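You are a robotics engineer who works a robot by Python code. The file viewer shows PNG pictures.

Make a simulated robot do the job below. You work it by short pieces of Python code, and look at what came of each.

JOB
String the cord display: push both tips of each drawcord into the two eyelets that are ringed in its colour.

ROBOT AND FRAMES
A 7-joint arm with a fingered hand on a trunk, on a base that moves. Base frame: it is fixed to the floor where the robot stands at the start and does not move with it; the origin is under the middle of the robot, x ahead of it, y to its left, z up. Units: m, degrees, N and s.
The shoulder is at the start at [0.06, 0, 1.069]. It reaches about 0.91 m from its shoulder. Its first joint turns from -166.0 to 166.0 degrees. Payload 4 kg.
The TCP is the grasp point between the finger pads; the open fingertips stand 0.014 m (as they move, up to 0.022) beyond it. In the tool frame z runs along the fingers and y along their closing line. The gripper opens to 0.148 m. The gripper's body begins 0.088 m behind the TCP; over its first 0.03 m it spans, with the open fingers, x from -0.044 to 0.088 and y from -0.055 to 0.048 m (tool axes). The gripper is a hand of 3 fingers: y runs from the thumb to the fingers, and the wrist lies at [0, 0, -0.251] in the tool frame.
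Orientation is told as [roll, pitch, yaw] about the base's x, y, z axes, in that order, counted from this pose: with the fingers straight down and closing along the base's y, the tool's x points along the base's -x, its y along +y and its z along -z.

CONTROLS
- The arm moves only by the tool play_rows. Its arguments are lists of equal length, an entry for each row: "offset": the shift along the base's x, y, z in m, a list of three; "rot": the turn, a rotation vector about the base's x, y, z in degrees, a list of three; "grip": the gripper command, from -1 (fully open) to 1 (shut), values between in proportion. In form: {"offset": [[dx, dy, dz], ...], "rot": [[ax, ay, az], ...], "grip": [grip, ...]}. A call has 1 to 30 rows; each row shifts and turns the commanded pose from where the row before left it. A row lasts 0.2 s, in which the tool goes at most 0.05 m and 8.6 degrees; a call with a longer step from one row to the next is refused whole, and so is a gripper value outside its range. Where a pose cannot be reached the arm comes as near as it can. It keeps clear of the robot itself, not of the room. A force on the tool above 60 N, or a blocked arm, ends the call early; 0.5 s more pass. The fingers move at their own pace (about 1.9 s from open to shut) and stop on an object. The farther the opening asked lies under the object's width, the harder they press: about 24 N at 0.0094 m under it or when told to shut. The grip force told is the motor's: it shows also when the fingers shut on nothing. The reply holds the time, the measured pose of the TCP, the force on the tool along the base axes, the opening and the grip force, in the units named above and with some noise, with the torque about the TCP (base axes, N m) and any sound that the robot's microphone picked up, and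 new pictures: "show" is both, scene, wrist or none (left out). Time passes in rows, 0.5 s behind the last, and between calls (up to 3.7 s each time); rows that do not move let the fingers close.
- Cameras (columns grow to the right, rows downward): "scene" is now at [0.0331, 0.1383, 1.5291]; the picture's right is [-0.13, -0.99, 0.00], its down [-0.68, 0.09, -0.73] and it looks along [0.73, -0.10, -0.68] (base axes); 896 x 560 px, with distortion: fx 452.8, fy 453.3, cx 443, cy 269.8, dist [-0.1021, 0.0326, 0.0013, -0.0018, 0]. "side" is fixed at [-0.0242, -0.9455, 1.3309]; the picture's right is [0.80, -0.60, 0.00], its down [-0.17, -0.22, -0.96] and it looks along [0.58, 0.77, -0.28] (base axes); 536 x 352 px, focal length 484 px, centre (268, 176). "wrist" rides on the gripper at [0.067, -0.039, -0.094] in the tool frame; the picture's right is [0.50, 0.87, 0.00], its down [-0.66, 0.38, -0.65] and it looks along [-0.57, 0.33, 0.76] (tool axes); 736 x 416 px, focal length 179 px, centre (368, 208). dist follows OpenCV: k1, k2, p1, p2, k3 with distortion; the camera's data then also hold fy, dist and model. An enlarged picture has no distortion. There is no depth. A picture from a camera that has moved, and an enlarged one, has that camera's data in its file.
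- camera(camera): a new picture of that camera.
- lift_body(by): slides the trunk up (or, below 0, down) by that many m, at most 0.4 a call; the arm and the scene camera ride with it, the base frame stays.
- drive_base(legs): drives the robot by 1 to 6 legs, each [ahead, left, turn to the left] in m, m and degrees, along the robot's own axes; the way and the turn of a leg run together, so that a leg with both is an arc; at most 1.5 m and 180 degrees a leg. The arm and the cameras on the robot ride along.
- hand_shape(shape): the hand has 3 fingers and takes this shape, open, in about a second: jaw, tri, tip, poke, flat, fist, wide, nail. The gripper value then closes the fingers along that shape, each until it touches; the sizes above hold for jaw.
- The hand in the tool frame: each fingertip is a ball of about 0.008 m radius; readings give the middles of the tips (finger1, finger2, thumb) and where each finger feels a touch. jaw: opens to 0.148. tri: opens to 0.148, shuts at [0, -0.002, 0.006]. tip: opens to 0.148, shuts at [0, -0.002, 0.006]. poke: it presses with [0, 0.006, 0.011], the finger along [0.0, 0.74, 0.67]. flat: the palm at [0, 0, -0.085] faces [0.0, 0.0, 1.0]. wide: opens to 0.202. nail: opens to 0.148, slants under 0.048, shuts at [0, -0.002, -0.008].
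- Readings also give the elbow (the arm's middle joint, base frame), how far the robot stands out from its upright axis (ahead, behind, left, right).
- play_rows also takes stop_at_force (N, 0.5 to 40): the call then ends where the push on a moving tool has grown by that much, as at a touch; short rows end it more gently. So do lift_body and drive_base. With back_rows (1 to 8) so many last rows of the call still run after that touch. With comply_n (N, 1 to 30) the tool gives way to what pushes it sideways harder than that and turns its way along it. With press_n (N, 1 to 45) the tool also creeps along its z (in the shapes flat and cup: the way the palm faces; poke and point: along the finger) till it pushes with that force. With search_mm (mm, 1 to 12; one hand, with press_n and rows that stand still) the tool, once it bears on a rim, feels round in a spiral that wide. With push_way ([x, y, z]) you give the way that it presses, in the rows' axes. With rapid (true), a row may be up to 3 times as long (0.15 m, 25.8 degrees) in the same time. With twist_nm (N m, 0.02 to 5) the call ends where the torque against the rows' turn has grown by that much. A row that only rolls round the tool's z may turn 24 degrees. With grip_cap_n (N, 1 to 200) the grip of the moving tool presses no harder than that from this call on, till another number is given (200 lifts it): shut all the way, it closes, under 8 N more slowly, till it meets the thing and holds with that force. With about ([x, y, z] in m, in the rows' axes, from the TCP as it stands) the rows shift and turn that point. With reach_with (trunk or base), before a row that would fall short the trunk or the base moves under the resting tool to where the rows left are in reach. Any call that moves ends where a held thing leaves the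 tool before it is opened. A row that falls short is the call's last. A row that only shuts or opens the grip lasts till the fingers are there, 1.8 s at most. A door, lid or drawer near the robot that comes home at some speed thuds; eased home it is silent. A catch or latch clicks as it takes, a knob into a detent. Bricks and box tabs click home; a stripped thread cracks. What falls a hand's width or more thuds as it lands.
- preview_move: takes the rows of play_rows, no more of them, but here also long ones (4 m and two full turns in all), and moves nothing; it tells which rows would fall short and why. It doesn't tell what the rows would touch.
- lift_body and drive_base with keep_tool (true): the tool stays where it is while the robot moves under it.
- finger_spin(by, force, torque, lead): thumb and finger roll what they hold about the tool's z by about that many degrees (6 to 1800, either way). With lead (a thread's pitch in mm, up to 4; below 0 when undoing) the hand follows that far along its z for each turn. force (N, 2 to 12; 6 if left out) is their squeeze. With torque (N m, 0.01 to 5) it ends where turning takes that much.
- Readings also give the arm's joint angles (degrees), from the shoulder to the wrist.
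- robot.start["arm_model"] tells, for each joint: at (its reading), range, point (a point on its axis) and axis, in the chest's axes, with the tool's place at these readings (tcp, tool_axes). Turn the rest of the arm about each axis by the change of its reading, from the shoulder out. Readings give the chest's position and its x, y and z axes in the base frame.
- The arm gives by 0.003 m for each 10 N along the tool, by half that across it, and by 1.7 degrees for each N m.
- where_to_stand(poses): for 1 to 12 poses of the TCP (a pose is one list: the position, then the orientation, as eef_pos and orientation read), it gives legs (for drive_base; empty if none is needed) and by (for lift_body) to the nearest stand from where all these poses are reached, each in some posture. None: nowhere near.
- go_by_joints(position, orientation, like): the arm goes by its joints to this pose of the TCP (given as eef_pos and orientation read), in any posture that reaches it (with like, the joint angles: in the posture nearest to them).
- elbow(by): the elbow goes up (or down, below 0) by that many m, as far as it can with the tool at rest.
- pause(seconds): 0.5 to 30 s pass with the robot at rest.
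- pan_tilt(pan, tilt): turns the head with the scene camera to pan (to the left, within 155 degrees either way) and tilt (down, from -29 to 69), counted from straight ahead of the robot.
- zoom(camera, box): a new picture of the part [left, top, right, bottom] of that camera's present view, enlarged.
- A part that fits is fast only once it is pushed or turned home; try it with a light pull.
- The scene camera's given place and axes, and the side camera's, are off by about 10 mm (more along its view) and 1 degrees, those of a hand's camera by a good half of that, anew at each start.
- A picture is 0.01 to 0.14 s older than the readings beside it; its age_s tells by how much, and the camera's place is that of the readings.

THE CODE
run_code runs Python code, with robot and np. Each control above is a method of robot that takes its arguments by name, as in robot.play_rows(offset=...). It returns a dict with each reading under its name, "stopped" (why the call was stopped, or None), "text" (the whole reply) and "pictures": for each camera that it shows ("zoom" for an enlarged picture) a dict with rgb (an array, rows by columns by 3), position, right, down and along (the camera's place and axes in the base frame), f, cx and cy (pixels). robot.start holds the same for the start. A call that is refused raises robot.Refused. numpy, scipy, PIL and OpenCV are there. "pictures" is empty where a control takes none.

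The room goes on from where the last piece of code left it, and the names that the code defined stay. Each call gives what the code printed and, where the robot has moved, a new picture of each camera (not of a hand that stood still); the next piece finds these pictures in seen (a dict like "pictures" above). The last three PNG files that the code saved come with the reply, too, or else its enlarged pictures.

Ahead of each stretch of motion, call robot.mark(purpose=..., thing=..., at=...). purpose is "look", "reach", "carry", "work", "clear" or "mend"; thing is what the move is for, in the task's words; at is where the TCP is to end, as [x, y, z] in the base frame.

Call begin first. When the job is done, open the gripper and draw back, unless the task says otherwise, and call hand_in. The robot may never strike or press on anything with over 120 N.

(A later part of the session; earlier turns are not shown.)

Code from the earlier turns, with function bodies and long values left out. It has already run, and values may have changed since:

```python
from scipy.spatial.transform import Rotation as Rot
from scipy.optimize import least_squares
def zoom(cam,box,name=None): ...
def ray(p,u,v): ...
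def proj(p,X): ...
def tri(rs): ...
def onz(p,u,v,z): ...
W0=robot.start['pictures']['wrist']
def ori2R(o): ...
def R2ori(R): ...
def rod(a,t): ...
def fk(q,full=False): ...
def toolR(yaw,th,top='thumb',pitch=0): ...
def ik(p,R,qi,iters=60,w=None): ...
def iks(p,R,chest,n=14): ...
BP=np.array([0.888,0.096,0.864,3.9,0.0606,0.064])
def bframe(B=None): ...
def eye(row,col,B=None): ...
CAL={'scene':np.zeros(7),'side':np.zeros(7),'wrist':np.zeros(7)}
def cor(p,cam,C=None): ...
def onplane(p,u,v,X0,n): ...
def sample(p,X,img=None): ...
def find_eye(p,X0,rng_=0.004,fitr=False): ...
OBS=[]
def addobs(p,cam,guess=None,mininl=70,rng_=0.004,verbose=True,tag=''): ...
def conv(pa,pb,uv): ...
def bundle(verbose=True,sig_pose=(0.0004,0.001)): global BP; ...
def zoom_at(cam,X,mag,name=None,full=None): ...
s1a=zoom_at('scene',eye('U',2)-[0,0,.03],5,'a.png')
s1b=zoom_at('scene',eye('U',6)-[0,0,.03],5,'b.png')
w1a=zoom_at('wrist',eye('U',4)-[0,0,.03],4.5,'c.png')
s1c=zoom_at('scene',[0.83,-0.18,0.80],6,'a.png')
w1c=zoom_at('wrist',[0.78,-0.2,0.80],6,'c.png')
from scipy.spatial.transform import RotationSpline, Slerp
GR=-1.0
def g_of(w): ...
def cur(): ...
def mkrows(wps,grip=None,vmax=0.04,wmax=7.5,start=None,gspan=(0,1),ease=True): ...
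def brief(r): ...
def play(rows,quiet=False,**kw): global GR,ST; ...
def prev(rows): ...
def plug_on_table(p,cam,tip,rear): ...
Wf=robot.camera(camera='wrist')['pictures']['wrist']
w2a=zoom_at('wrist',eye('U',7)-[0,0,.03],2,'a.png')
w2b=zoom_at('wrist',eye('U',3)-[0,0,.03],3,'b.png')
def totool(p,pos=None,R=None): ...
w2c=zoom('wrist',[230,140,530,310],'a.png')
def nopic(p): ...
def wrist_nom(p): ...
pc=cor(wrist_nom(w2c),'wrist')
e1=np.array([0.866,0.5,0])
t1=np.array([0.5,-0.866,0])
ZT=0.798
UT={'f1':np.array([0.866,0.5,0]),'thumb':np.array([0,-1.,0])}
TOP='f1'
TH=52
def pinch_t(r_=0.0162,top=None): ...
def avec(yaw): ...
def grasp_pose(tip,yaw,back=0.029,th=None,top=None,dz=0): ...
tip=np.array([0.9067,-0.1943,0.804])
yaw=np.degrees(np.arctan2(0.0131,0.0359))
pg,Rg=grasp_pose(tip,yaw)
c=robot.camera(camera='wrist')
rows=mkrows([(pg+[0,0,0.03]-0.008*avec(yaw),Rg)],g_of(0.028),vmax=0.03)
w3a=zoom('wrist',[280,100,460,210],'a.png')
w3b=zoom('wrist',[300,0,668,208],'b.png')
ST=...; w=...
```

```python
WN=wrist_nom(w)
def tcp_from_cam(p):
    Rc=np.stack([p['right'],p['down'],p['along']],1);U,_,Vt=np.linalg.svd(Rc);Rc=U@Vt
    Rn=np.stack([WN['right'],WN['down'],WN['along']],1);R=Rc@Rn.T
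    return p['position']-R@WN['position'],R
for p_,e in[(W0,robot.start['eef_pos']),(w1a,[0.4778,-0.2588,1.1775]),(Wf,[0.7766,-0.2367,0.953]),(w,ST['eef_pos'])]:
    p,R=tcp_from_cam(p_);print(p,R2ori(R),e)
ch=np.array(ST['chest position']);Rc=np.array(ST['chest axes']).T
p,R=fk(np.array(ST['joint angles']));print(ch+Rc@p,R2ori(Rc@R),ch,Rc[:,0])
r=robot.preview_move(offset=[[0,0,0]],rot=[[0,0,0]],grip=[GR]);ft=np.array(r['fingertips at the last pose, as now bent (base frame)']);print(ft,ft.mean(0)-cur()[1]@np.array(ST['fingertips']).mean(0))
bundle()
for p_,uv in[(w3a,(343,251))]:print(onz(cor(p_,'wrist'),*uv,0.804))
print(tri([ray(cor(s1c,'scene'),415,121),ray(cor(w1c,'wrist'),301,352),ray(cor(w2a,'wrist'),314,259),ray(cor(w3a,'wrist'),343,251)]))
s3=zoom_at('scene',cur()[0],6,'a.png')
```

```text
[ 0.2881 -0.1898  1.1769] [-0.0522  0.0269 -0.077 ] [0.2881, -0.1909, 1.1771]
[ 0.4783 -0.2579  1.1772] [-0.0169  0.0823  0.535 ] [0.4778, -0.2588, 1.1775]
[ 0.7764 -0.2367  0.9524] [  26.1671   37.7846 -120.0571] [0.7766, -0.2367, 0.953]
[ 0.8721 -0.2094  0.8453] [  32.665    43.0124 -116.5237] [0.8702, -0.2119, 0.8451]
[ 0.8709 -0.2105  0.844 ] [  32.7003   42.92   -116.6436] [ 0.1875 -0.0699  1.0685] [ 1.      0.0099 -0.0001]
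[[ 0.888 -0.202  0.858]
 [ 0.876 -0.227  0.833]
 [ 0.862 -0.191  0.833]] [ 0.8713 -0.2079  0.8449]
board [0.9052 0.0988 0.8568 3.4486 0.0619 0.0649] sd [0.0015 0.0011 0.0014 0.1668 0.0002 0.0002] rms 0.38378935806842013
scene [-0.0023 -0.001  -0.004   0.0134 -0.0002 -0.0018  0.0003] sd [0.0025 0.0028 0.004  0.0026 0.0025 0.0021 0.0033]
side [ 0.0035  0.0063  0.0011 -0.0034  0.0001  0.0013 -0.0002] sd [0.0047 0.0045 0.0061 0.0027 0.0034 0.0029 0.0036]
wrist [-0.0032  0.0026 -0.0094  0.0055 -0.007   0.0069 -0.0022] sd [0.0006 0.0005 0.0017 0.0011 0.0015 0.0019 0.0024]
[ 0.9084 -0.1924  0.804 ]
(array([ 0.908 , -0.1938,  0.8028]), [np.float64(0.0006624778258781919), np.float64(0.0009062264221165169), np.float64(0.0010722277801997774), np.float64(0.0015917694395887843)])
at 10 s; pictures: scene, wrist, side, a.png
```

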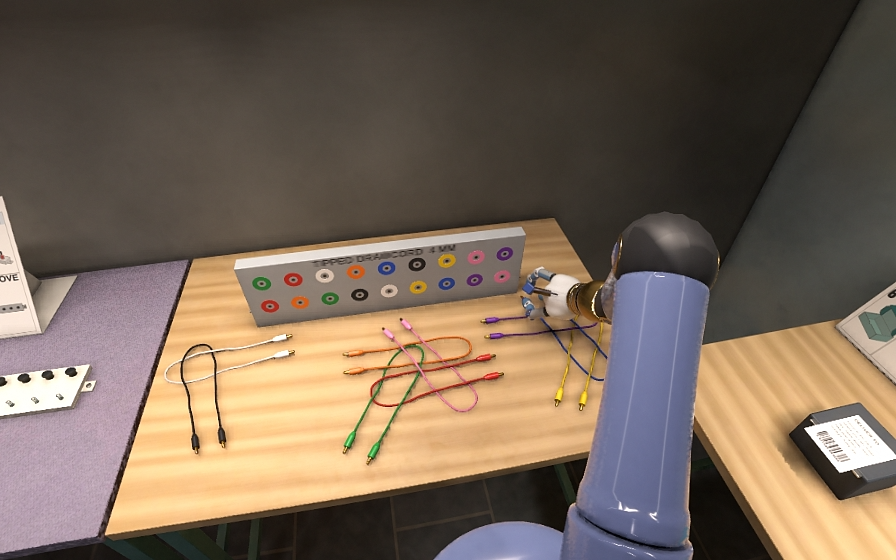

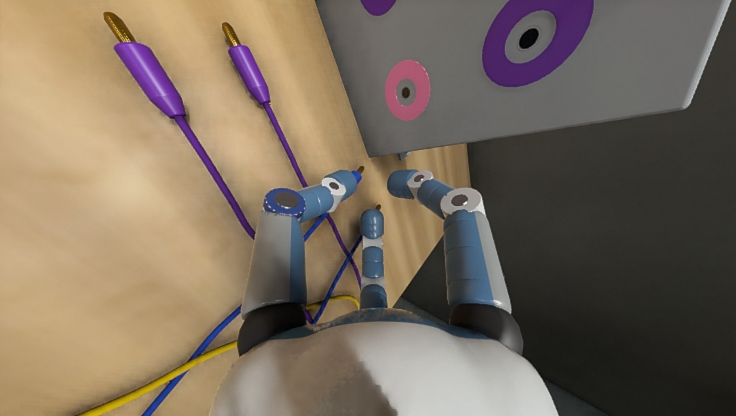

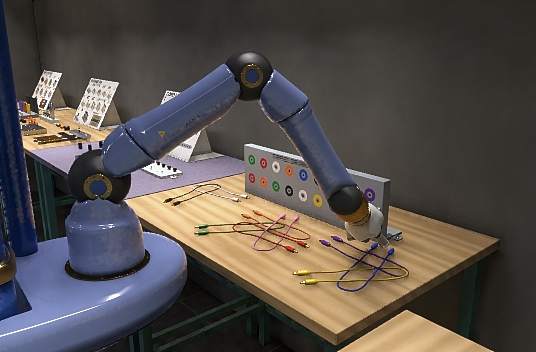

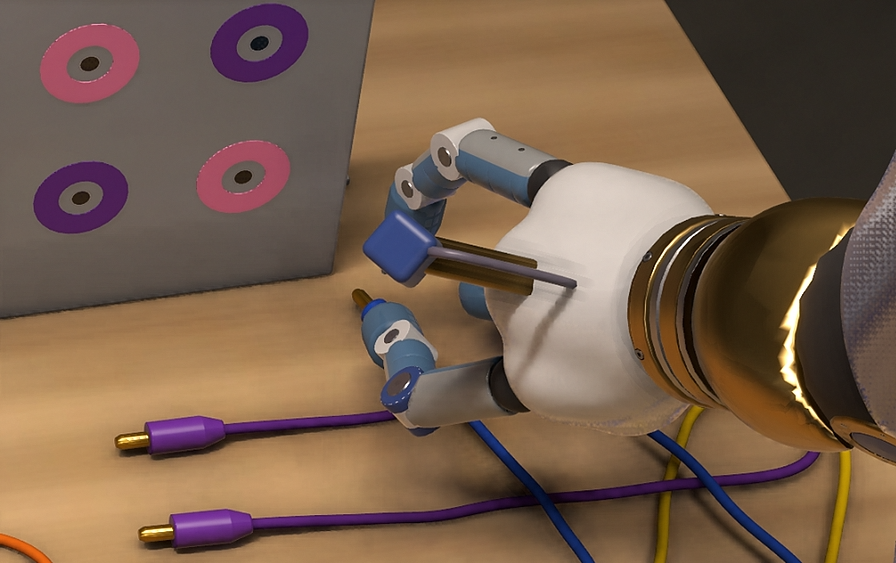

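```python
CMD=[np.array([0.8713,-0.2079,0.8449]),ori2R([32.66,43.0,-116.6])]
def cur(): return CMD[0].copy(),CMD[1].copy()
def meas(): return np.array(ST['eef_pos']),ori2R(ST['orientation'])
def sync():
    r=robot.preview_move(offset=[[0,0,0]],rot=[[0,0,0]],grip=[GR]);ft=np.array(r['fingertips at the last pose, as now bent (base frame)'])
    R=meas()[1];CMD[0]=ft.mean(0)-R@np.array(ST['fingertips']).mean(0);CMD[1]=R
def play(rows,quiet=False,**kw):
    global ST,GR
    N=len(rows['grip'])
    for i in range(0,N,30):
        part={k:v[i:i+30] for k,v in rows.items()}
        r=robot.play_rows(**part,**kw);ST=r;GR=part['grip'][-1]
        if not quiet or r['stopped']:brief(r)
        if r['stopped'] or 'press_n' in kw or 'comply_n' in kw or 'about' in kw or 'short' in r['text']:
            sync();print('cmd',CMD[0])
            if r['stopped']:break
        else:
            for o,w_ in zip(part['offset'],part['rot']):
                CMD[0]=CMD[0]+o;CMD[1]=Rot.from_rotvec(w_,degrees=True).as_matrix()@CMD[1]
    return r
def cat(*rs): return {k:sum((list(r[k]) for r in rs),[]) for k in('offset','rot','grip')}
def line(d,n,g=None,rot=(0,0,0)):
    g=GR if g is None else g
    return dict(offset=[(np.array(d,float)/n).tolist()]*n,rot=[(np.array(rot,float)/n).tolist()]*n,grip=[g]*n)
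tip=np.array([0.9077,-0.1925,0.804]);pg,Rg=grasp_pose(tip,yaw,back=0.028)
rows=cat(mkrows([(pg+[0,0,0.016],Rg),(pg+[0,0,0.004],Rg)],vmax=0.005),line([0,0,-0.008],8,g_of(0.024)))
r=play(rows,stop_at_force=2.5);print(pg)
w4=zoom('wrist',[300,140,440,240],'a.png');d4=zoom_at('side',tip,6,'b.png');s4=zoom_at('scene',tip,6,'c.png')
```

```text
t: 13.1 | eef_pos: [0.8818, -0.2029, 0.8197] | orientation: [32.9, 43.1, -116.4] | wrist_force: [1.1, -0.7, 4.7] | torque: [-0.01, 0.0, 0.01] | grip_width: 0.0235 | grip_force: 0.1 | fingertips: [[0.0175, 0.0101, 0.006], [-0.017, 0.0107, 0.006], [-0.0004, -0.0197, 0.0046]] | touch: [-, [-0.0255, 0.01, 0.0112], [-0.0055, -0.0204, 0.0144]] | joint angles: [22.4, 54.7, -3.1, 94.9, 108.7, 37.1, -81.4] | elbow: [0.5213, -0.1786, 1.2355] | joints allow a turn about the tool's z of: [340.0, -140.0] | stopped in row 13: the force on the tool changed by as much as was asked; the commanded pose now lies on the row's line, as far along as the tool got
cmd [ 0.8817 -0.2019  0.8179]
[ 0.8818 -0.202   0.816 ]
at 13 s; pictures: scene, wrist, side, a.png, b.png, c.png
```

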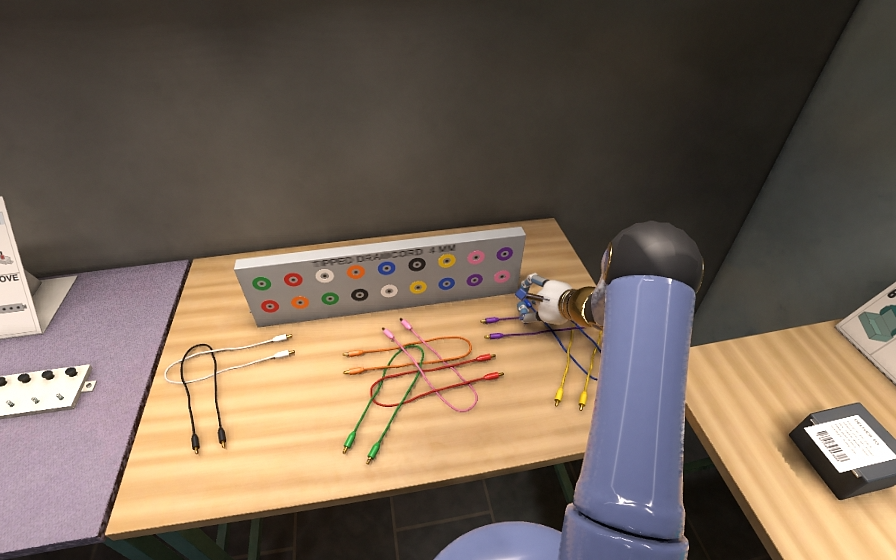

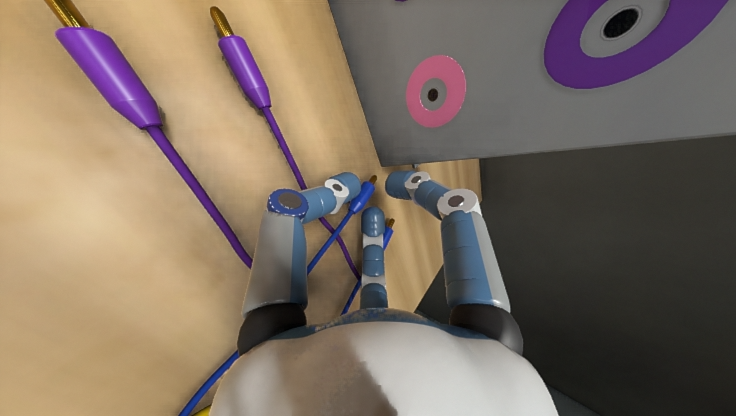

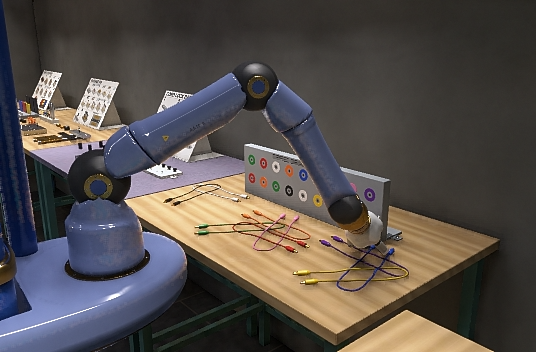

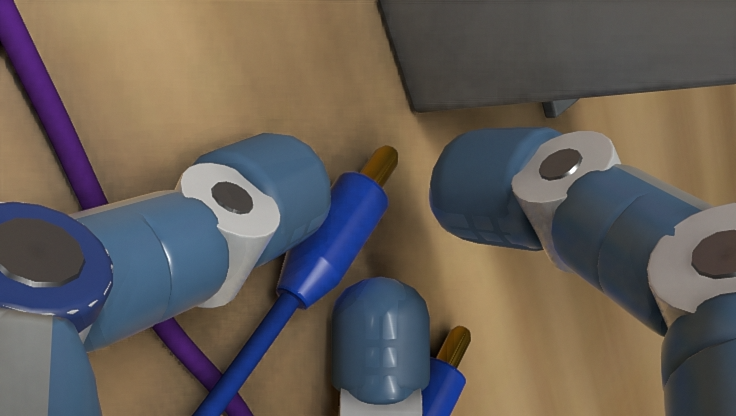

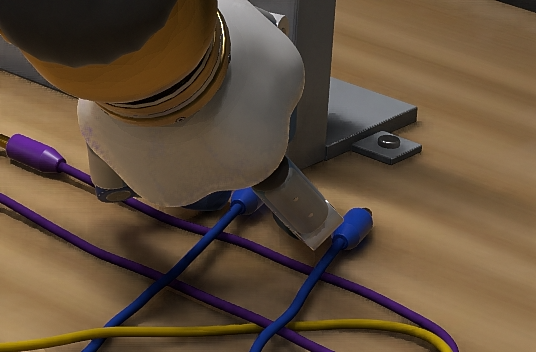

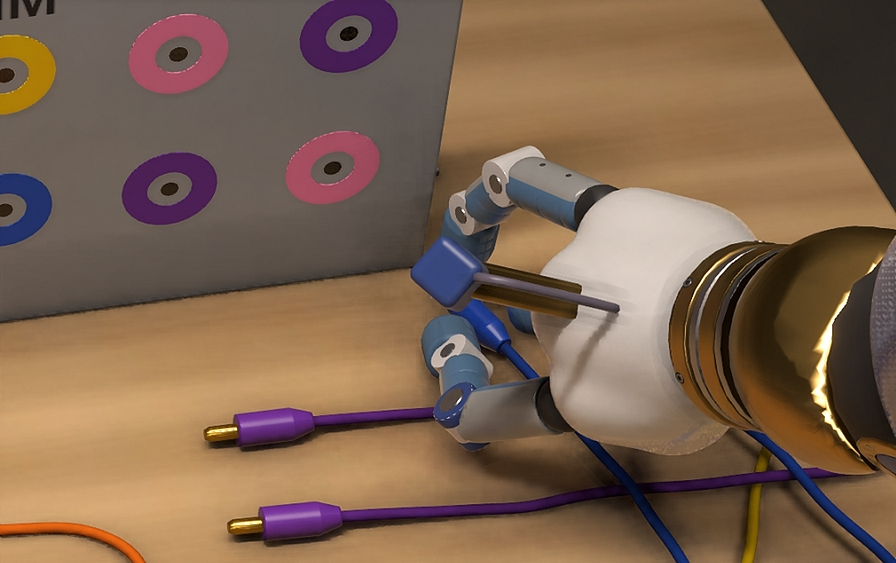

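```python
ZT=0.7995
def wt(p): return cor(wrist_nom(p),'wrist')
def hand_axes(th=None,top=None):
    R=toolR(0,th or TH,top or TOP);return R.T@np.array([1.,0,0]),R.T@np.array([0,1.,0]),R.T@np.array([0,0,1.])  # ahead, left, up in tool frame
ah,lf,upv=hand_axes();ft=np.array(ST['fingertips']);mid=(ft[1]+ft[2])/2
for uv in[(390,148),(365,186),(292,297)]:
    X=onplane(wt(w4),*uv,mid-0.002*upv,upv)-pinch_t();print(X@ah,X@lf,X@upv)
print([( (f-pinch_t())@ah,(f-pinch_t())@lf,(f-pinch_t())@upv) for f in ft])
print(proj(wt(w4),ft))
```

```text
0.024570302847440776 0.004133400333737753 -0.0030196515596988003
0.014525807879258282 0.0034367360161098345 -0.0030196515596987894
-0.012208161009748213 0.0015776932163538927 -0.0030196515596987833
[(np.float64(0.01758406419962967), np.float64(3.0405364501881034e-06), np.float64(0.022181721983165332)), (np.float64(-0.0006258948406108463), np.float64(-0.01776657470582047), np.float64(-0.0011259627129692241)), (np.float64(-0.00223640158973738), np.float64(0.016860597569226463), np.float64(-0.0009133404064283653))]
[[484.0204 188.3422]
 [385.0261 316.4788]
 [282.6483 197.3719]]
at 13 s; pictures: none, as the robot has not moved
```

```python
a=avec(yaw);l=avec(yaw+90)
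rows=cat(line(-0.0025*a+0.002*l+[0,0,-0.0005],2,g_of(0.018)),line([0,0,0],1,1.0),line([0,0,0],2,1.0))
r=play(rows)
ft=np.array(ST['fingertips']);print([np.round([(f-pinch_t())@ah,(f-pinch_t())@lf,(f-pinch_t())@upv],4) for f in ft])
w5=zoom('wrist',[300,140,440,240],'a.png');s5=zoom_at('scene',tip,6,'c.png')
```

```text
t: 14.8 | eef_pos: [0.8766, -0.2006, 0.8188] | orientation: [32.8, 43.0, -116.5] | wrist_force: [-0.7, -0.1, 0.6] | mean force: [0.1, 0.12, 0.33] | torque: [0.03, 0.01, 0.02] | grip_width: 0.0155 | grip_force: 11.0 | fingertips: [[0.0035, 0.0006, 0.0003], [-0.0091, 0.0071, 0.0037], [-0.0009, -0.0125, 0.0039]] | touch: [-, [-0.0064, 0.002, 0.0044], [-0.0028, -0.008, 0.0058]] | joint angles: [22.4, 54.5, -3.1, 96.0, 109.8, 37.4, -82.9] | elbow: [0.5211, -0.1801, 1.2372] | joints allow a turn about the tool's z of: [340.0, -140.0]
[array([0.0027, 0.0012, 0.0124]), array([ 0.0007, -0.0107,  0.0043]), array([-0.0008,  0.0104,  0.002 ])]
at 15 s; pictures: scene, wrist, side, a.png, c.png
```

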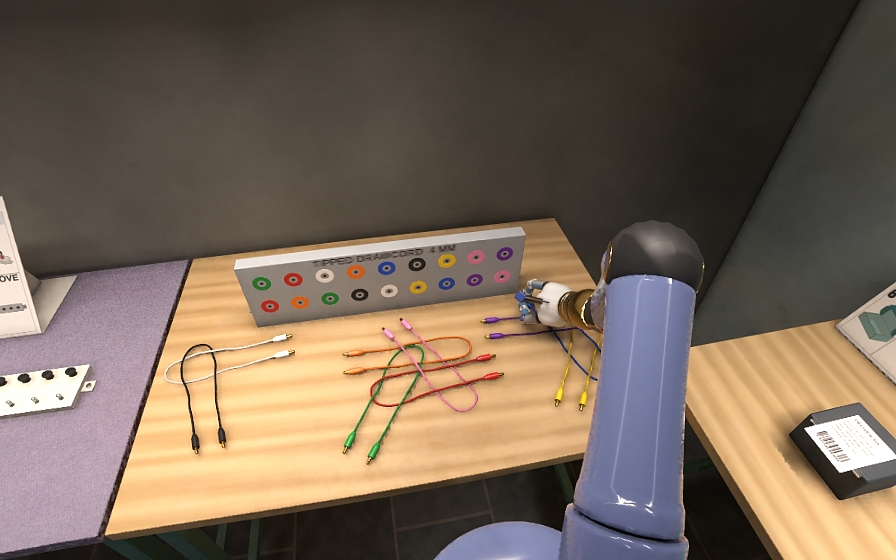

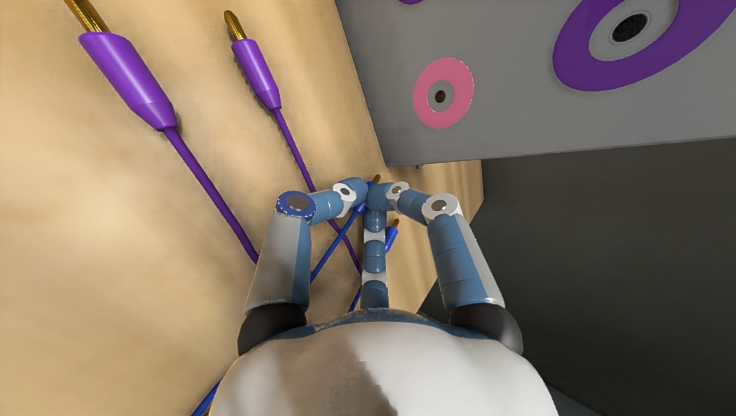

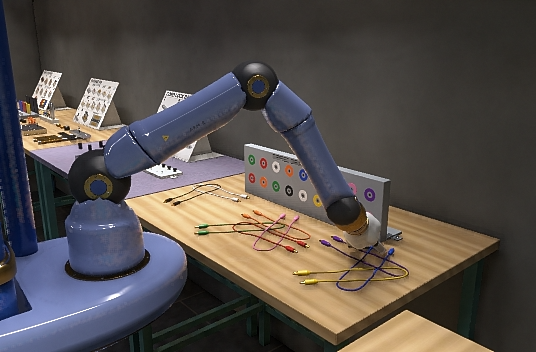

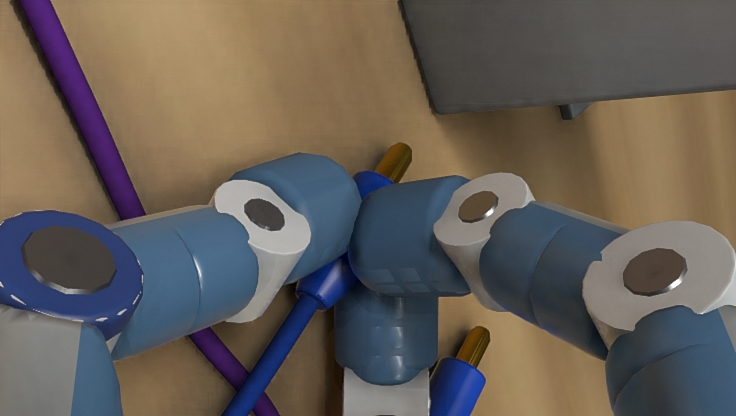

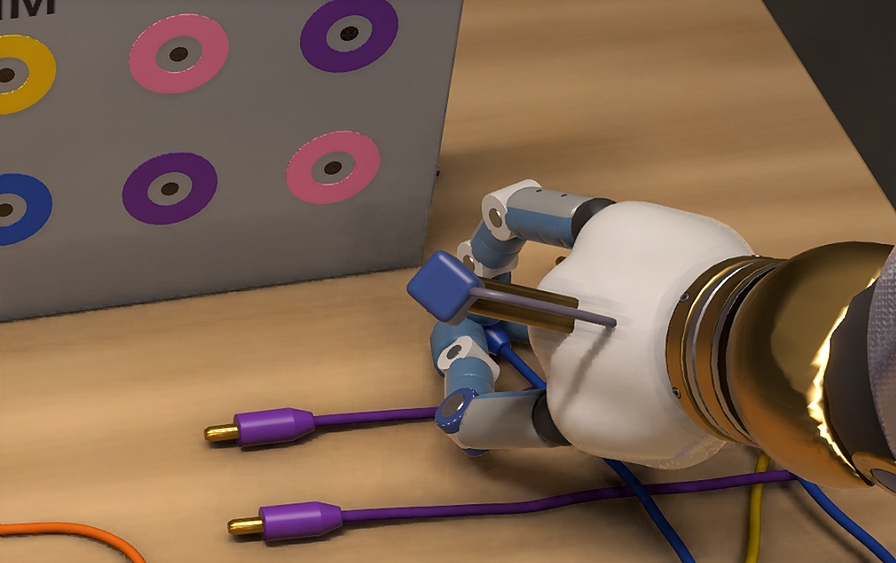

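```python
robot.mark(purpose='carry',thing='blue drawcord tip',at=(eye('L',6)-0.02*bframe()[0]).tolist())
p,R=cur()
r=play(mkrows([(p+[0,0,0.01],R),(p+[-0.012,0.004,0.04],R)],vmax=0.01))
ft=np.array(ST['fingertips']);print([np.round([(f-pinch_t())@ah,(f-pinch_t())@lf,(f-pinch_t())@upv],4) for f in ft])
w6=zoom('wrist',[300,140,440,240],'a.png');d6=zoom_at('side',cur()[0],6,'b.png');s6=zoom_at('scene',cur()[0],6,'c.png')
```

```text
t: 16.9 | eef_pos: [0.866, -0.1964, 0.8573] | orientation: [33.0, 43.1, -116.6] | wrist_force: [-0.4, 0.0, -0.1] | torque: [0.01, 0.0, -0.01] | grip_width: 0.0139 | grip_force: 10.8 | fingertips: [[0.0035, 0.0006, 0.0003], [-0.0072, 0.0068, 0.0039], [-0.0001, -0.0116, 0.0041]] | touch: [-, [-0.0059, 0.002, 0.006], [-0.0029, -0.0069, 0.0055]] | joint angles: [22.4, 47.9, -3.3, 100.6, 106.9, 36.9, -79.6] | elbow: [0.5021, -0.175, 1.2684] | joints allow a turn about the tool's z of: [340.0, -100.0]
[array([0.0027, 0.0012, 0.0124]), array([ 0.0017, -0.0095,  0.0053]), array([0.    , 0.01  , 0.0028])]
at 17 s; pictures: scene, wrist, side, a.png, b.png, c.png
```

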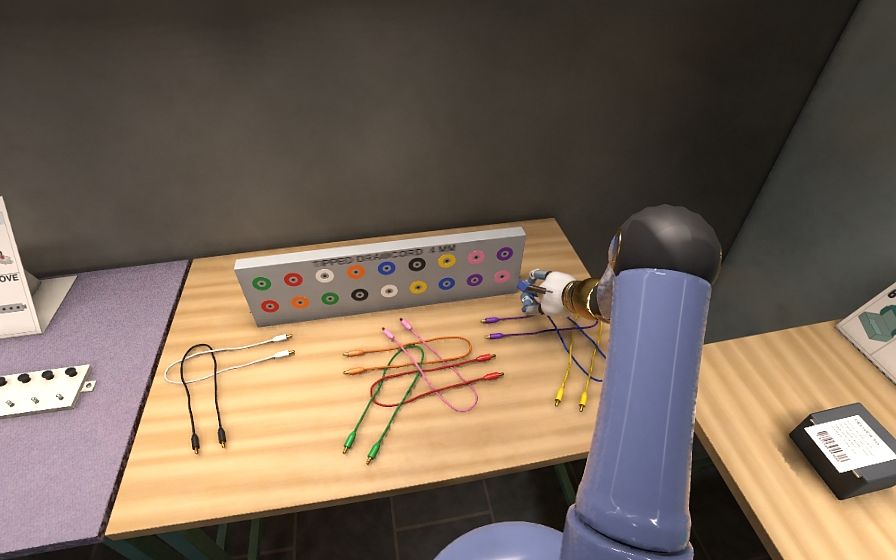

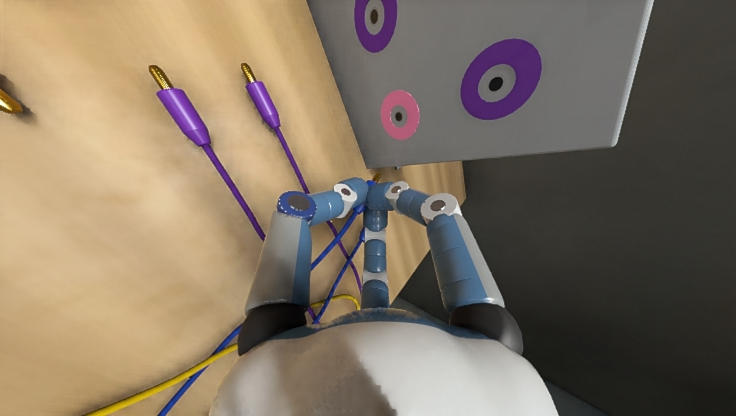

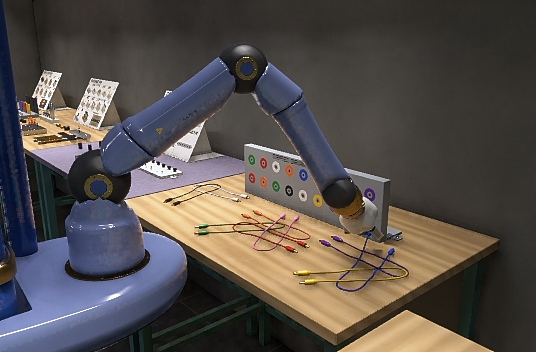

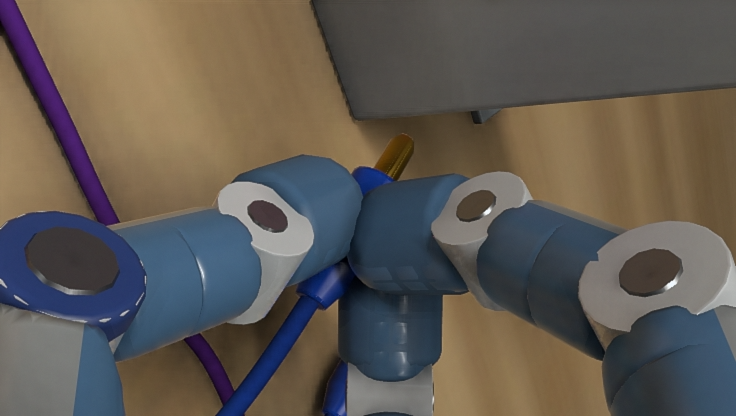

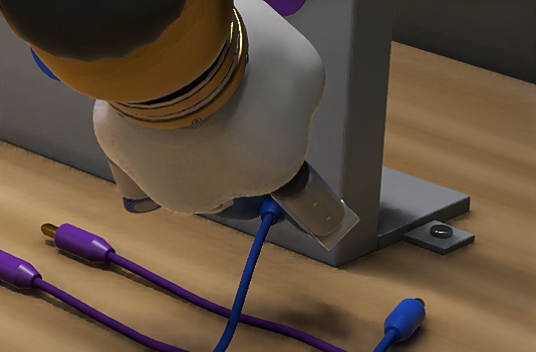

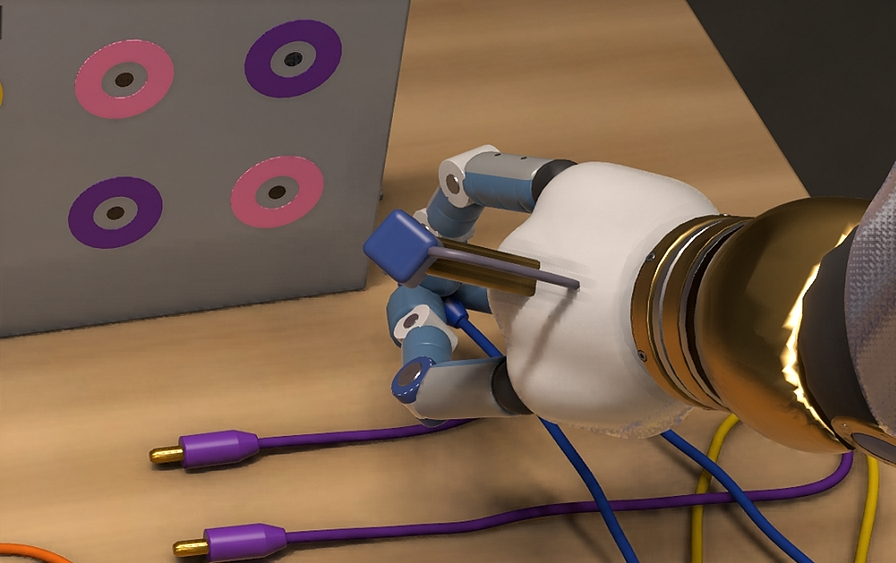

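```python
w6b=zoom('wrist',[320,0,660,192]);addobs(w6b,'wrist',rng_=0.006)
addobs(s6,'scene')
bundle(sig_pose=(0.0007,0.001))
pc,Rc=tcp_from_cam(w6);print(pc,cur()[0],meas()[0])
X,e=tri([ray(cor(w6,'wrist'),309,297),ray(cor(d6,'side'),268,216),ray(cor(s6,'scene'),462,320)]);print(X,e)
def hv(Xt): return np.round(np.array([(Xt-pinch_t())@ah,(Xt-pinch_t())@lf,(Xt-pinch_t())@upv])*1000,1)
print('rear',hv(Rc.T@(X-pc)))
for L in(-0.002,0,0.002):
    print(L,[hv(onplane(wt(w6),*uv,pinch_t()+L*lf,lf)) for uv in[(407,136),(378,182),(309,297)]])
ft=np.array(ST['fingertips']);print(proj(wt(w6),ft))
w7=zoom('wrist',[310,155,433,225],'a.png')
```

```text
wrist [('U8', 144, (1.0, -1.1)), ('L7', 100, (0.7, -1.2)), ('L8', 144, (0.8, -1.1))]
scene [('U7', 142, (-0.2, 0.3)), ('U8', 144, (-0.2, 0.2)), ('L7', 144, (-0.2, 0.2)), ('L8', 142, (-0.2, 0.3))]
board [0.9069 0.0977 0.8554 3.2832 0.0618 0.0648] sd [0.0014 0.0011 0.0015 0.1602 0.0002 0.0002] rms 0.4733522942725517
scene [-0.0035 -0.0013 -0.0016  0.0132  0.0018  0.0001  0.0005] sd [0.0025 0.0027 0.004  0.0026 0.0024 0.002  0.0033]
side [ 0.0019  0.007   0.0028 -0.0036  0.0027  0.0023 -0.    ] sd [0.0047 0.0046 0.0061 0.0027 0.0033 0.0029 0.0036]
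wrist [-0.0031  0.002  -0.0082  0.0044 -0.0085  0.0087 -0.0004] sd [0.0008 0.0007 0.0017 0.0012 0.0015 0.0018 0.0025]
[ 0.8662 -0.1978  0.8575] [ 0.8666 -0.1969  0.8574] [ 0.866  -0.1964  0.8573]
[ 0.8599 -0.2041  0.8422] [np.float64(0.000934145377131249), np.float64(0.0004706024002678651), np.float64(0.0004674589805032638)]
rear [-7.7 -3.7 -5.3]
-0.002 [array([ 35.6,  -2. , -10.4]), array([21.6, -2. , -8.8]), array([-8.8, -2. , -4.3])]
0 [array([33.2, -0. , -7.4]), array([19.5, -0. , -5.8]), array([-10.1,  -0. ,  -1.5])]
0.002 [array([30.7,  2. , -4.3]), array([17.4,  2. , -2.8]), array([-11.3,   2. ,   1.4])]
[[397.1694 244.8414]
 [395.1828 285.6314]
 [325.164  218.3722]]
at 17 s; pictures: a.png
```

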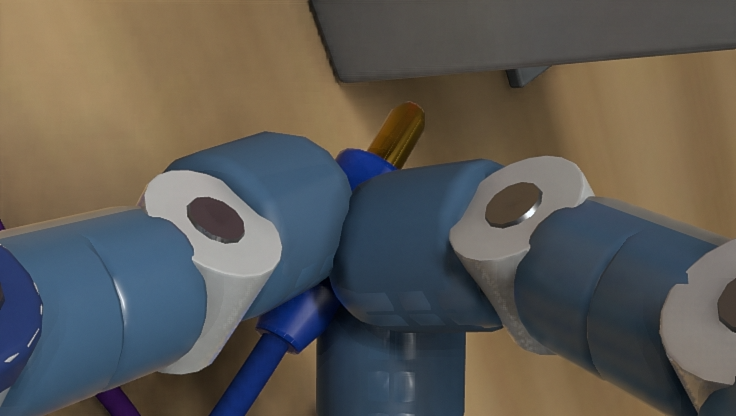

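```python
def from_h(v): v=np.array(v,float);return v[0]*ah+v[1]*lf+v[2]*upv
TIP_T=pinch_t()+from_h([30.7,2,-4.3])/1000;AX_T=from_h([39.7,3.6,-0.5]);AX_T/=np.linalg.norm(AX_T)
def ins_pose(e,gap,tip_t=None,ax_t=None):
    tip_t=TIP_T if tip_t is None else tip_t;ax_t=AX_T if ax_t is None else ax_t
    n,r_,u=bframe();R=toolR(BP[3],TH,TOP);v=R@ax_t;c=np.cross(v,n)
    R=Rot.from_rotvec(c/(np.linalg.norm(c)+1e-12)*np.arctan2(np.linalg.norm(c),v@n)).as_matrix()@R
    return eye(*e)-gap*n-R@tip_t,R
E=('L',6);pi_,Ri=ins_pose(E,0.012);p,R=cur();n=bframe()[0]
rows=mkrows([((p+pi_)/2-0.02*n+[0,0,0.012],Slerp([0,1],Rot.from_matrix([R,Ri]))(0.55).as_matrix()),(pi_,Ri)],vmax=0.025);prev(rows)
r=play(rows)
ft=np.array(ST['fingertips']);print([hv(f) for f in ft])
w8=zoom('wrist',[320,130,460,230],'a.png');d8=zoom_at('side',eye(*E),6,'b.png');s8=zoom_at('scene',eye(*E),6,'c.png')
```

```text
9 rows: every row is in reach
fingertips at the last pose, as now bent (base frame): [[0.873, -0.027, 0.872], [0.872, -0.037, 0.865], [0.871, -0.017, 0.862]]
t: 18.3 | eef_pos: [0.8504, -0.1396, 0.8736] | orientation: [32.9, 43.3, -125.1] | wrist_force: [-0.2, 0.6, 0.2] | torque: [-0.02, -0.03, -0.02] | grip_width: 0.0009 | grip_force: 1.3 | fingertips: [[0.0083, 0.0042, 0.0057], [-0.0071, 0.0046, 0.0057], [-0.0003, -0.0091, 0.0051]] | joint angles: [11.8, 40.6, -4.8, 113.3, 134.2, 32.5, -93.4] | elbow: [0.4923, -0.1177, 1.2996] | joints allow a turn about the tool's z of: [310.0, -160.0] | stopped in row 5: the held thing left the tool; the commanded pose is now the measured one
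cmd [ 0.8503 -0.1411  0.8735]
[array([10.6,  0.5, 13.8]), array([ 2.5, -7.5,  3.4]), array([1.5, 7.7, 3. ])]
at 18 s; pictures: scene, wrist, side, a.png, b.png, c.png
```

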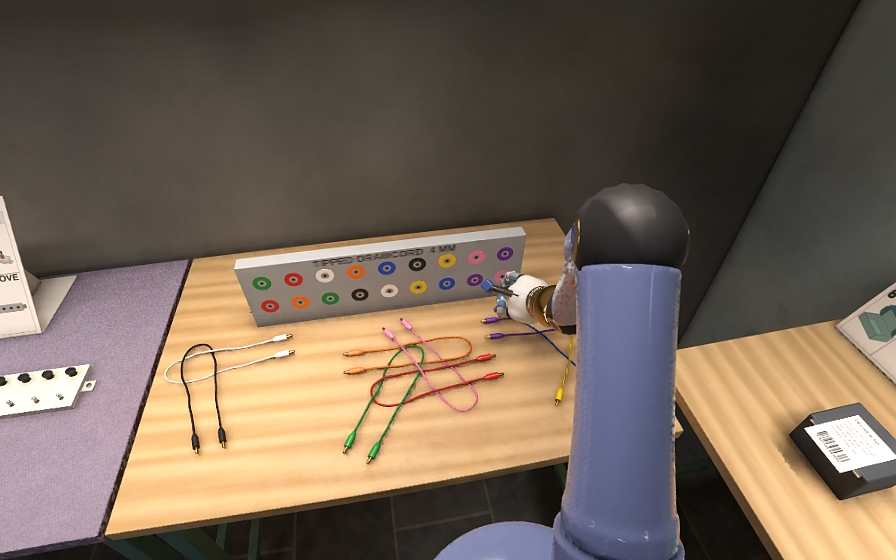

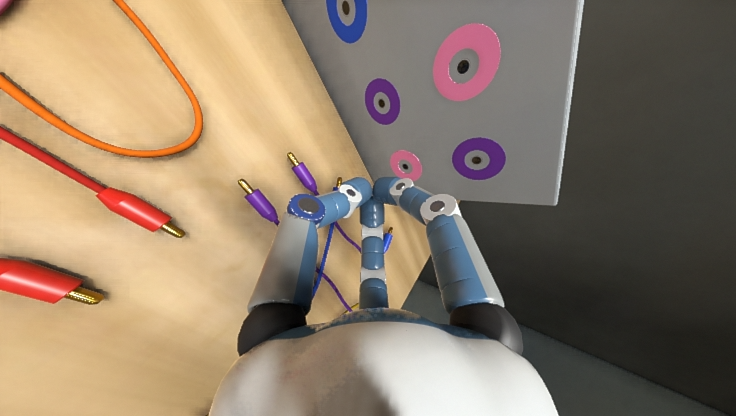

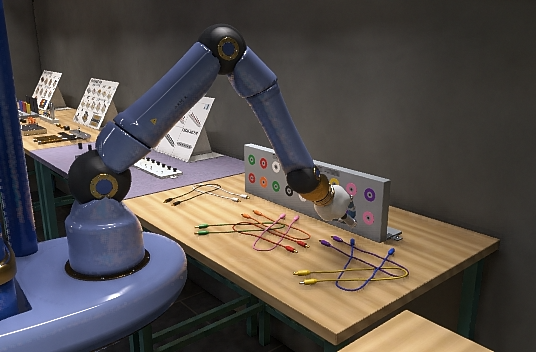

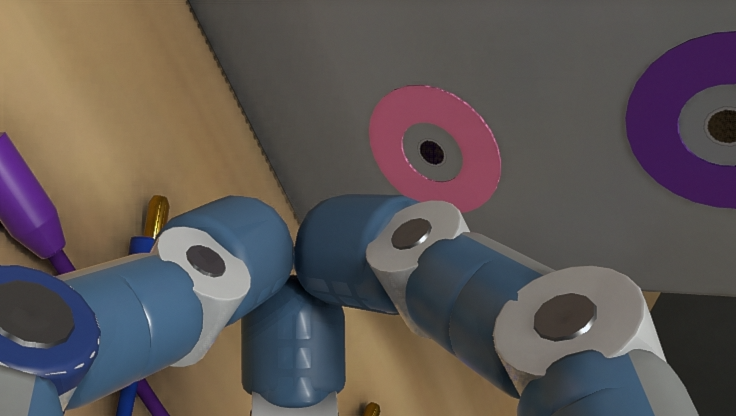

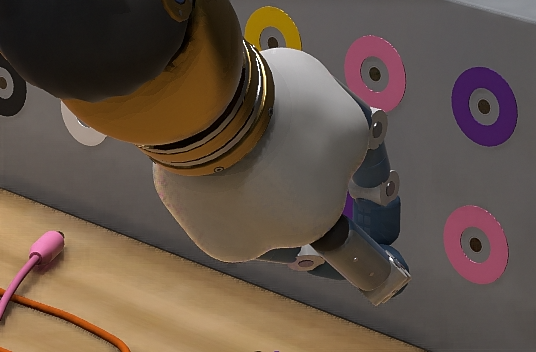

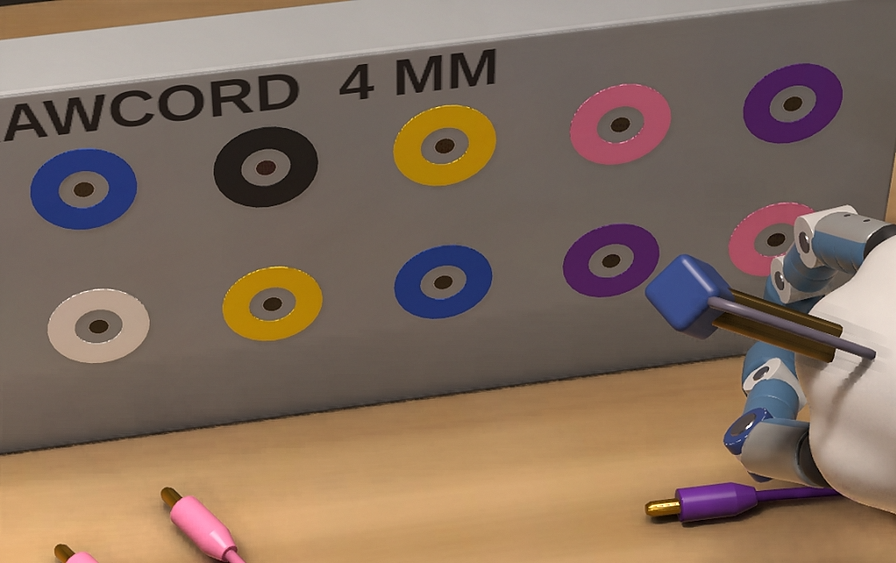

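```python
addobs(s8,'scene');w8b=zoom('wrist',[300,0,660,204]);addobs(w8b,'wrist',rng_=0.006)
OBS.append(dict(cam='wrist',p=nopic(wrist_nom(w8)),X=np.array(ST['fingertips']),uv=np.array([(348,248),(294,327),(240,248.)]),s=0.0007,tag='tips'))
print(proj(wt(w8),np.array(ST['fingertips'])))
bundle(sig_pose=(0.0007,0.001))
w9=zoom('wrist',[270,160,430,290],'a.png');d9=zoom_at('side',[0.84,-0.16,0.8],6,'b.png')
print(onz(cor(w8,'wrist'),156,197,ZT+0.006),onz(cor(w8,'wrist'),124,410,ZT+0.006))
```

```text
scene [('U4', 144, (-0.6, 0.4)), ('U5', 144, (-0.6, 0.4)), ('U6', 144, (-0.7, 0.4)), ('U7', 144, (-0.7, 0.5)), ('U8', 144, (-0.7, 0.4)), ('L4', 144, (-0.6, 0.4)), ('L5', 143, (-0.6, 0.4)), ('L6', 143, (-0.6, 0.4)), ('L7', 144, (-0.7, 0.4)), ('L8', 99, (-0.7, 0.5))]
wrist [('U7', 144, (-1.2, 0.3)), ('U8', 144, (-0.9, 0.1)), ('L6', 85, (-2.0, -0.2)), ('L7', 144, (-1.5, -0.3)), ('L8', 120, (-1.0, -0.2))]
[[344.6555 256.5582]
 [301.8263 316.2088]
 [254.2978 263.1376]]
board [0.9078 0.1009 0.8532 3.5429 0.0623 0.0653] sd [0.0013 0.0009 0.0013 0.1468 0.0001 0.0002] rms 0.735812472778184
scene [-0.0025  0.0016 -0.0055  0.0151 -0.0016 -0.0027 -0.0014] sd [0.0023 0.0024 0.0039 0.0024 0.0023 0.0019 0.0033]
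side [ 0.0065  0.0087 -0.0047 -0.0031 -0.002   0.0006 -0.0004] sd [0.0048 0.0047 0.0061 0.0028 0.0033 0.0029 0.0036]
wrist [-0.0029  0.0007 -0.0055  0.0046 -0.0072  0.005  -0.0082] sd [0.0006 0.0007 0.0015 0.0012 0.0013 0.0016 0.0022]
[ 0.8759 -0.1307  0.8055] [ 0.8383 -0.1699  0.8055]
at 18 s; pictures: a.png, b.png
```

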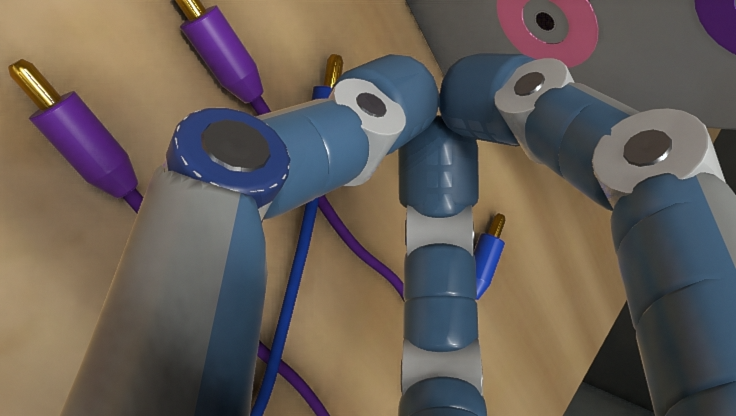

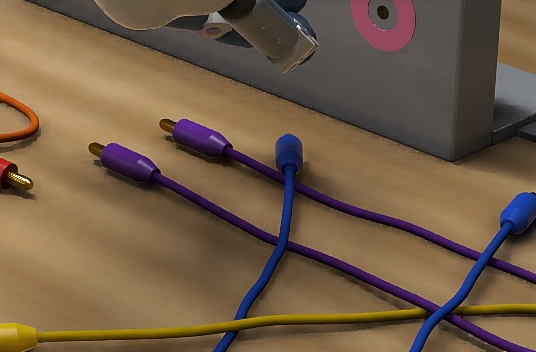

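```python
OBS.pop()
OBS.append(dict(cam='wrist',p=nopic(wrist_nom(w8)),X=np.array([[0.0074,0.0043,0.0057],[-0.0074,0.0043,0.0057],[0,-0.0086,0.0057]]),uv=np.array([(342,250),(294,312),(248,251.)]),s=0.0007,tag='tips'))
def bundle(verbose=True,sig_pose=(0.0008,0.001)):
    global BP
    cams=['scene','side','wrist']
    pri={'scene':[.008,.008,.015,.015,.015,.015,.001],'side':[.008,.008,.015,.015,.015,.015,.001],'wrist':[.004,.004,.007,.009,.009,.009,.001]}
    def res(x,rep=False):
        B=x[:6];C={c:x[6+7*i:13+7*i] for i,c in enumerate(cams)};out=[C[c]/pri[c] for c in cams]
        for o in OBS:
            pc=cor(o['p'],o['cam'],C)
            X=np.array([eye(*e,B) for e in o['e']]) if 'e' in o else o['X']
            dist=np.linalg.norm(X-pc['position'],axis=1)
            if 'e' in o:   # free shift of this picture's place, with a prior
                k=o['k'];sh=x[27+3*k:30+3*k];X=X-sh;out.append(sh/(sig_pose[0]+sig_pose[1]*dist.mean()))
            e=(proj(pc,X)-o['uv'])/pc['f']*dist[:,None]
            s=o.get('s',0.00012+0.0002*dist.mean());out.append((e/s).ravel())
            if rep:print(o['cam'],len(X),'res mm',(np.abs(e).max()*1e3).round(2),(sh*1e3).round(1) if 'e' in o else (e*1e3).round(1).tolist())
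        return np.concatenate(out)
    keys={}
    for o in OBS:
        if 'e' in o:o['k']=keys.setdefault((o['cam'],)+tuple(np.round(o['p']['position'],3)),len(keys))
    x0=np.r_[BP,np.concatenate([CAL[c] for c in cams]),np.zeros(3*len(keys))]
    s=least_squares(res,x0,x_scale='jac',loss='soft_l1',f_scale=2,max_nfev=15);BP=s.x[:6]
    for i,c in enumerate(cams):CAL[c]=s.x[6+7*i:13+7*i]
    sd=np.sqrt(np.diag(np.linalg.inv(s.jac.T@s.jac)))
    print('board',BP,'sd',sd[:6],'rms',np.sqrt(np.mean(s.fun**2)))
    for i,c in enumerate(cams):print(c,CAL[c],'sd',sd[6+7*i:13+7*i])
    if verbose:res(s.x,True)
bundle()
print(plug_on_table(s1c,'scene',(528,98),(596,160)));print(plug_on_table(w1c,'wrist',(226,333),(221,286)));print(plug_on_table(w9,'wrist',(500,214),(478,297)))
print(tri([ray(cor(s1c,'scene'),528,98),ray(cor(w1c,'wrist'),226,333),ray(cor(w2a,'wrist'),333,313),ray(cor(w4,'wrist'),463,327)]))
```

```text
board [0.9079 0.1007 0.8533 3.5169 0.0623 0.0652] sd [0.0014 0.0011 0.0013 0.1326 0.0002 0.0002] rms 0.5630773746770542
scene [-0.0025  0.0015 -0.0056  0.0151 -0.0016 -0.0024 -0.0001] sd [0.0022 0.0023 0.003  0.0021 0.0021 0.0017 0.001 ]
side [ 0.0066  0.0089 -0.0032 -0.0032 -0.0018  0.0009 -0.    ] sd [0.0047 0.0045 0.005  0.0026 0.0031 0.0027 0.001 ]
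wrist [-0.0029  0.0013 -0.006   0.004  -0.0071  0.0054 -0.005 ] sd [0.0004 0.0005 0.0015 0.0013 0.0013 0.0014 0.0023]
scene 12 res mm 0.1 [-0.5  0.3 -0.1]
scene 12 res mm 0.08 [-0.5  0.3 -0.1]
side 18 res mm 0.16 [ 0.2 -0.3 -0.3]
wrist 14 res mm 0.18 [-1.1 -1.2 -0.1]
scene 10 res mm 0.07 [ 0.2 -0.   0.1]
scene 11 res mm 0.08 [ 0.2 -0.   0.1]
wrist 16 res mm 0.21 [ 0.2 -2.3  0.2]
wrist 3 res mm 0.23 [0.1 1.1 0.7]
wrist 3 res mm 1.63 [[0.1, 1.6], [0.9, 0.4], [0.2, 0.4]]
wrist 2 res mm 0.18 [-1.1 -0.1 -0.6]
wrist 3 res mm 0.1 [-0.   1.6  0.5]
scene 4 res mm 0.1 [ 0.2 -0.   0.1]
scene 10 res mm 0.07 [ 0.3 -0.5 -0. ]
wrist 5 res mm 0.14 [ 0.8  0.5 -0.8]
wrist 3 res mm 2.39 [[-0.1, 2.4], [0.7, 1.5], [1.3, 2.3]]
(array([ 0.9116, -0.2382,  0.8055]), array([ 0.8764, -0.2543,  0.8055]), np.float64(24.611301915433646), np.float64(0.03866695591908756))
(array([ 0.9112, -0.2399,  0.8055]), array([ 0.875 , -0.2555,  0.8055]), np.float64(23.296575821680033), np.float64(0.039357442016219574))
(array([ 0.9129, -0.2345,  0.8055]), array([ 0.8825, -0.2564,  0.8055]), np.float64(35.801738849315576), np.float64(0.037530831090550505))
(array([ 0.9153, -0.2401,  0.8011]), [np.float64(0.00032930164478512844), np.float64(0.0008121559386082616), np.float64(0.0013574907991167283), np.float64(0.0008292702981956932)])
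at 18 s; pictures: none, as the robot has not moved
```

```python
tip=np.array([0.912,-0.238,0.8055]);yaw=28
pg,Rg=grasp_pose(tip,yaw,back=0.027)
robot.mark(purpose='mend',thing='blue drawcord tip',at=pg.tolist())
def hover(pg,yaw,b=0.028,h=0.02): return pg-b*avec(yaw)+[0,0,h]
p,R=cur()
rows=mkrows([((p+hover(pg,yaw))/2+[0,0,0.008],Slerp([0,1],Rot.from_matrix([R,Rg]))(0.55).as_matrix()),(hover(pg,yaw),Rg)],g_of(0.028),vmax=0.025,gspan=(0,0.6))
r=play(rows)
w10=zoom('wrist',[290,110,450,200],'a.png');d10=zoom_at('side',tip,6,'b.png')
print(cur()[0],tcp_from_cam(w10)[0],meas()[0])
for uv in[(390,148),(365,186),(292,297)]:print(hv(onplane(wt(w4),*uv,pinch_t()-0.003*upv,upv)))
```

```text
t: 20.3 | eef_pos: [0.8618, -0.2655, 0.8361] | orientation: [32.4, 42.8, -108.7] | wrist_force: [-0.4, -0.5, 0.6] | torque: [0.0, 0.04, 0.0] | grip_width: 0.0271 | grip_force: 0.1 | fingertips: [[0.0191, 0.0112, 0.0067], [-0.0187, 0.0107, 0.007], [-0.0001, -0.0223, 0.0059]] | joint angles: [29.1, 56.6, -6.9, 86.1, 88.1, 48.0, -70.1] | elbow: [0.5099, -0.2172, 1.2244] | joints allow a turn about the tool's z of: [240.0, -100.0]
[ 0.8638 -0.2636  0.8375] [ 0.8621 -0.2653  0.8364] [ 0.8618 -0.2655  0.8361]
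[25.   4.4 -3. ]
[15.2  3.7 -3. ]
[-11.    1.9  -3. ]
at 20 s; pictures: scene, wrist, side, a.png, b.png
```

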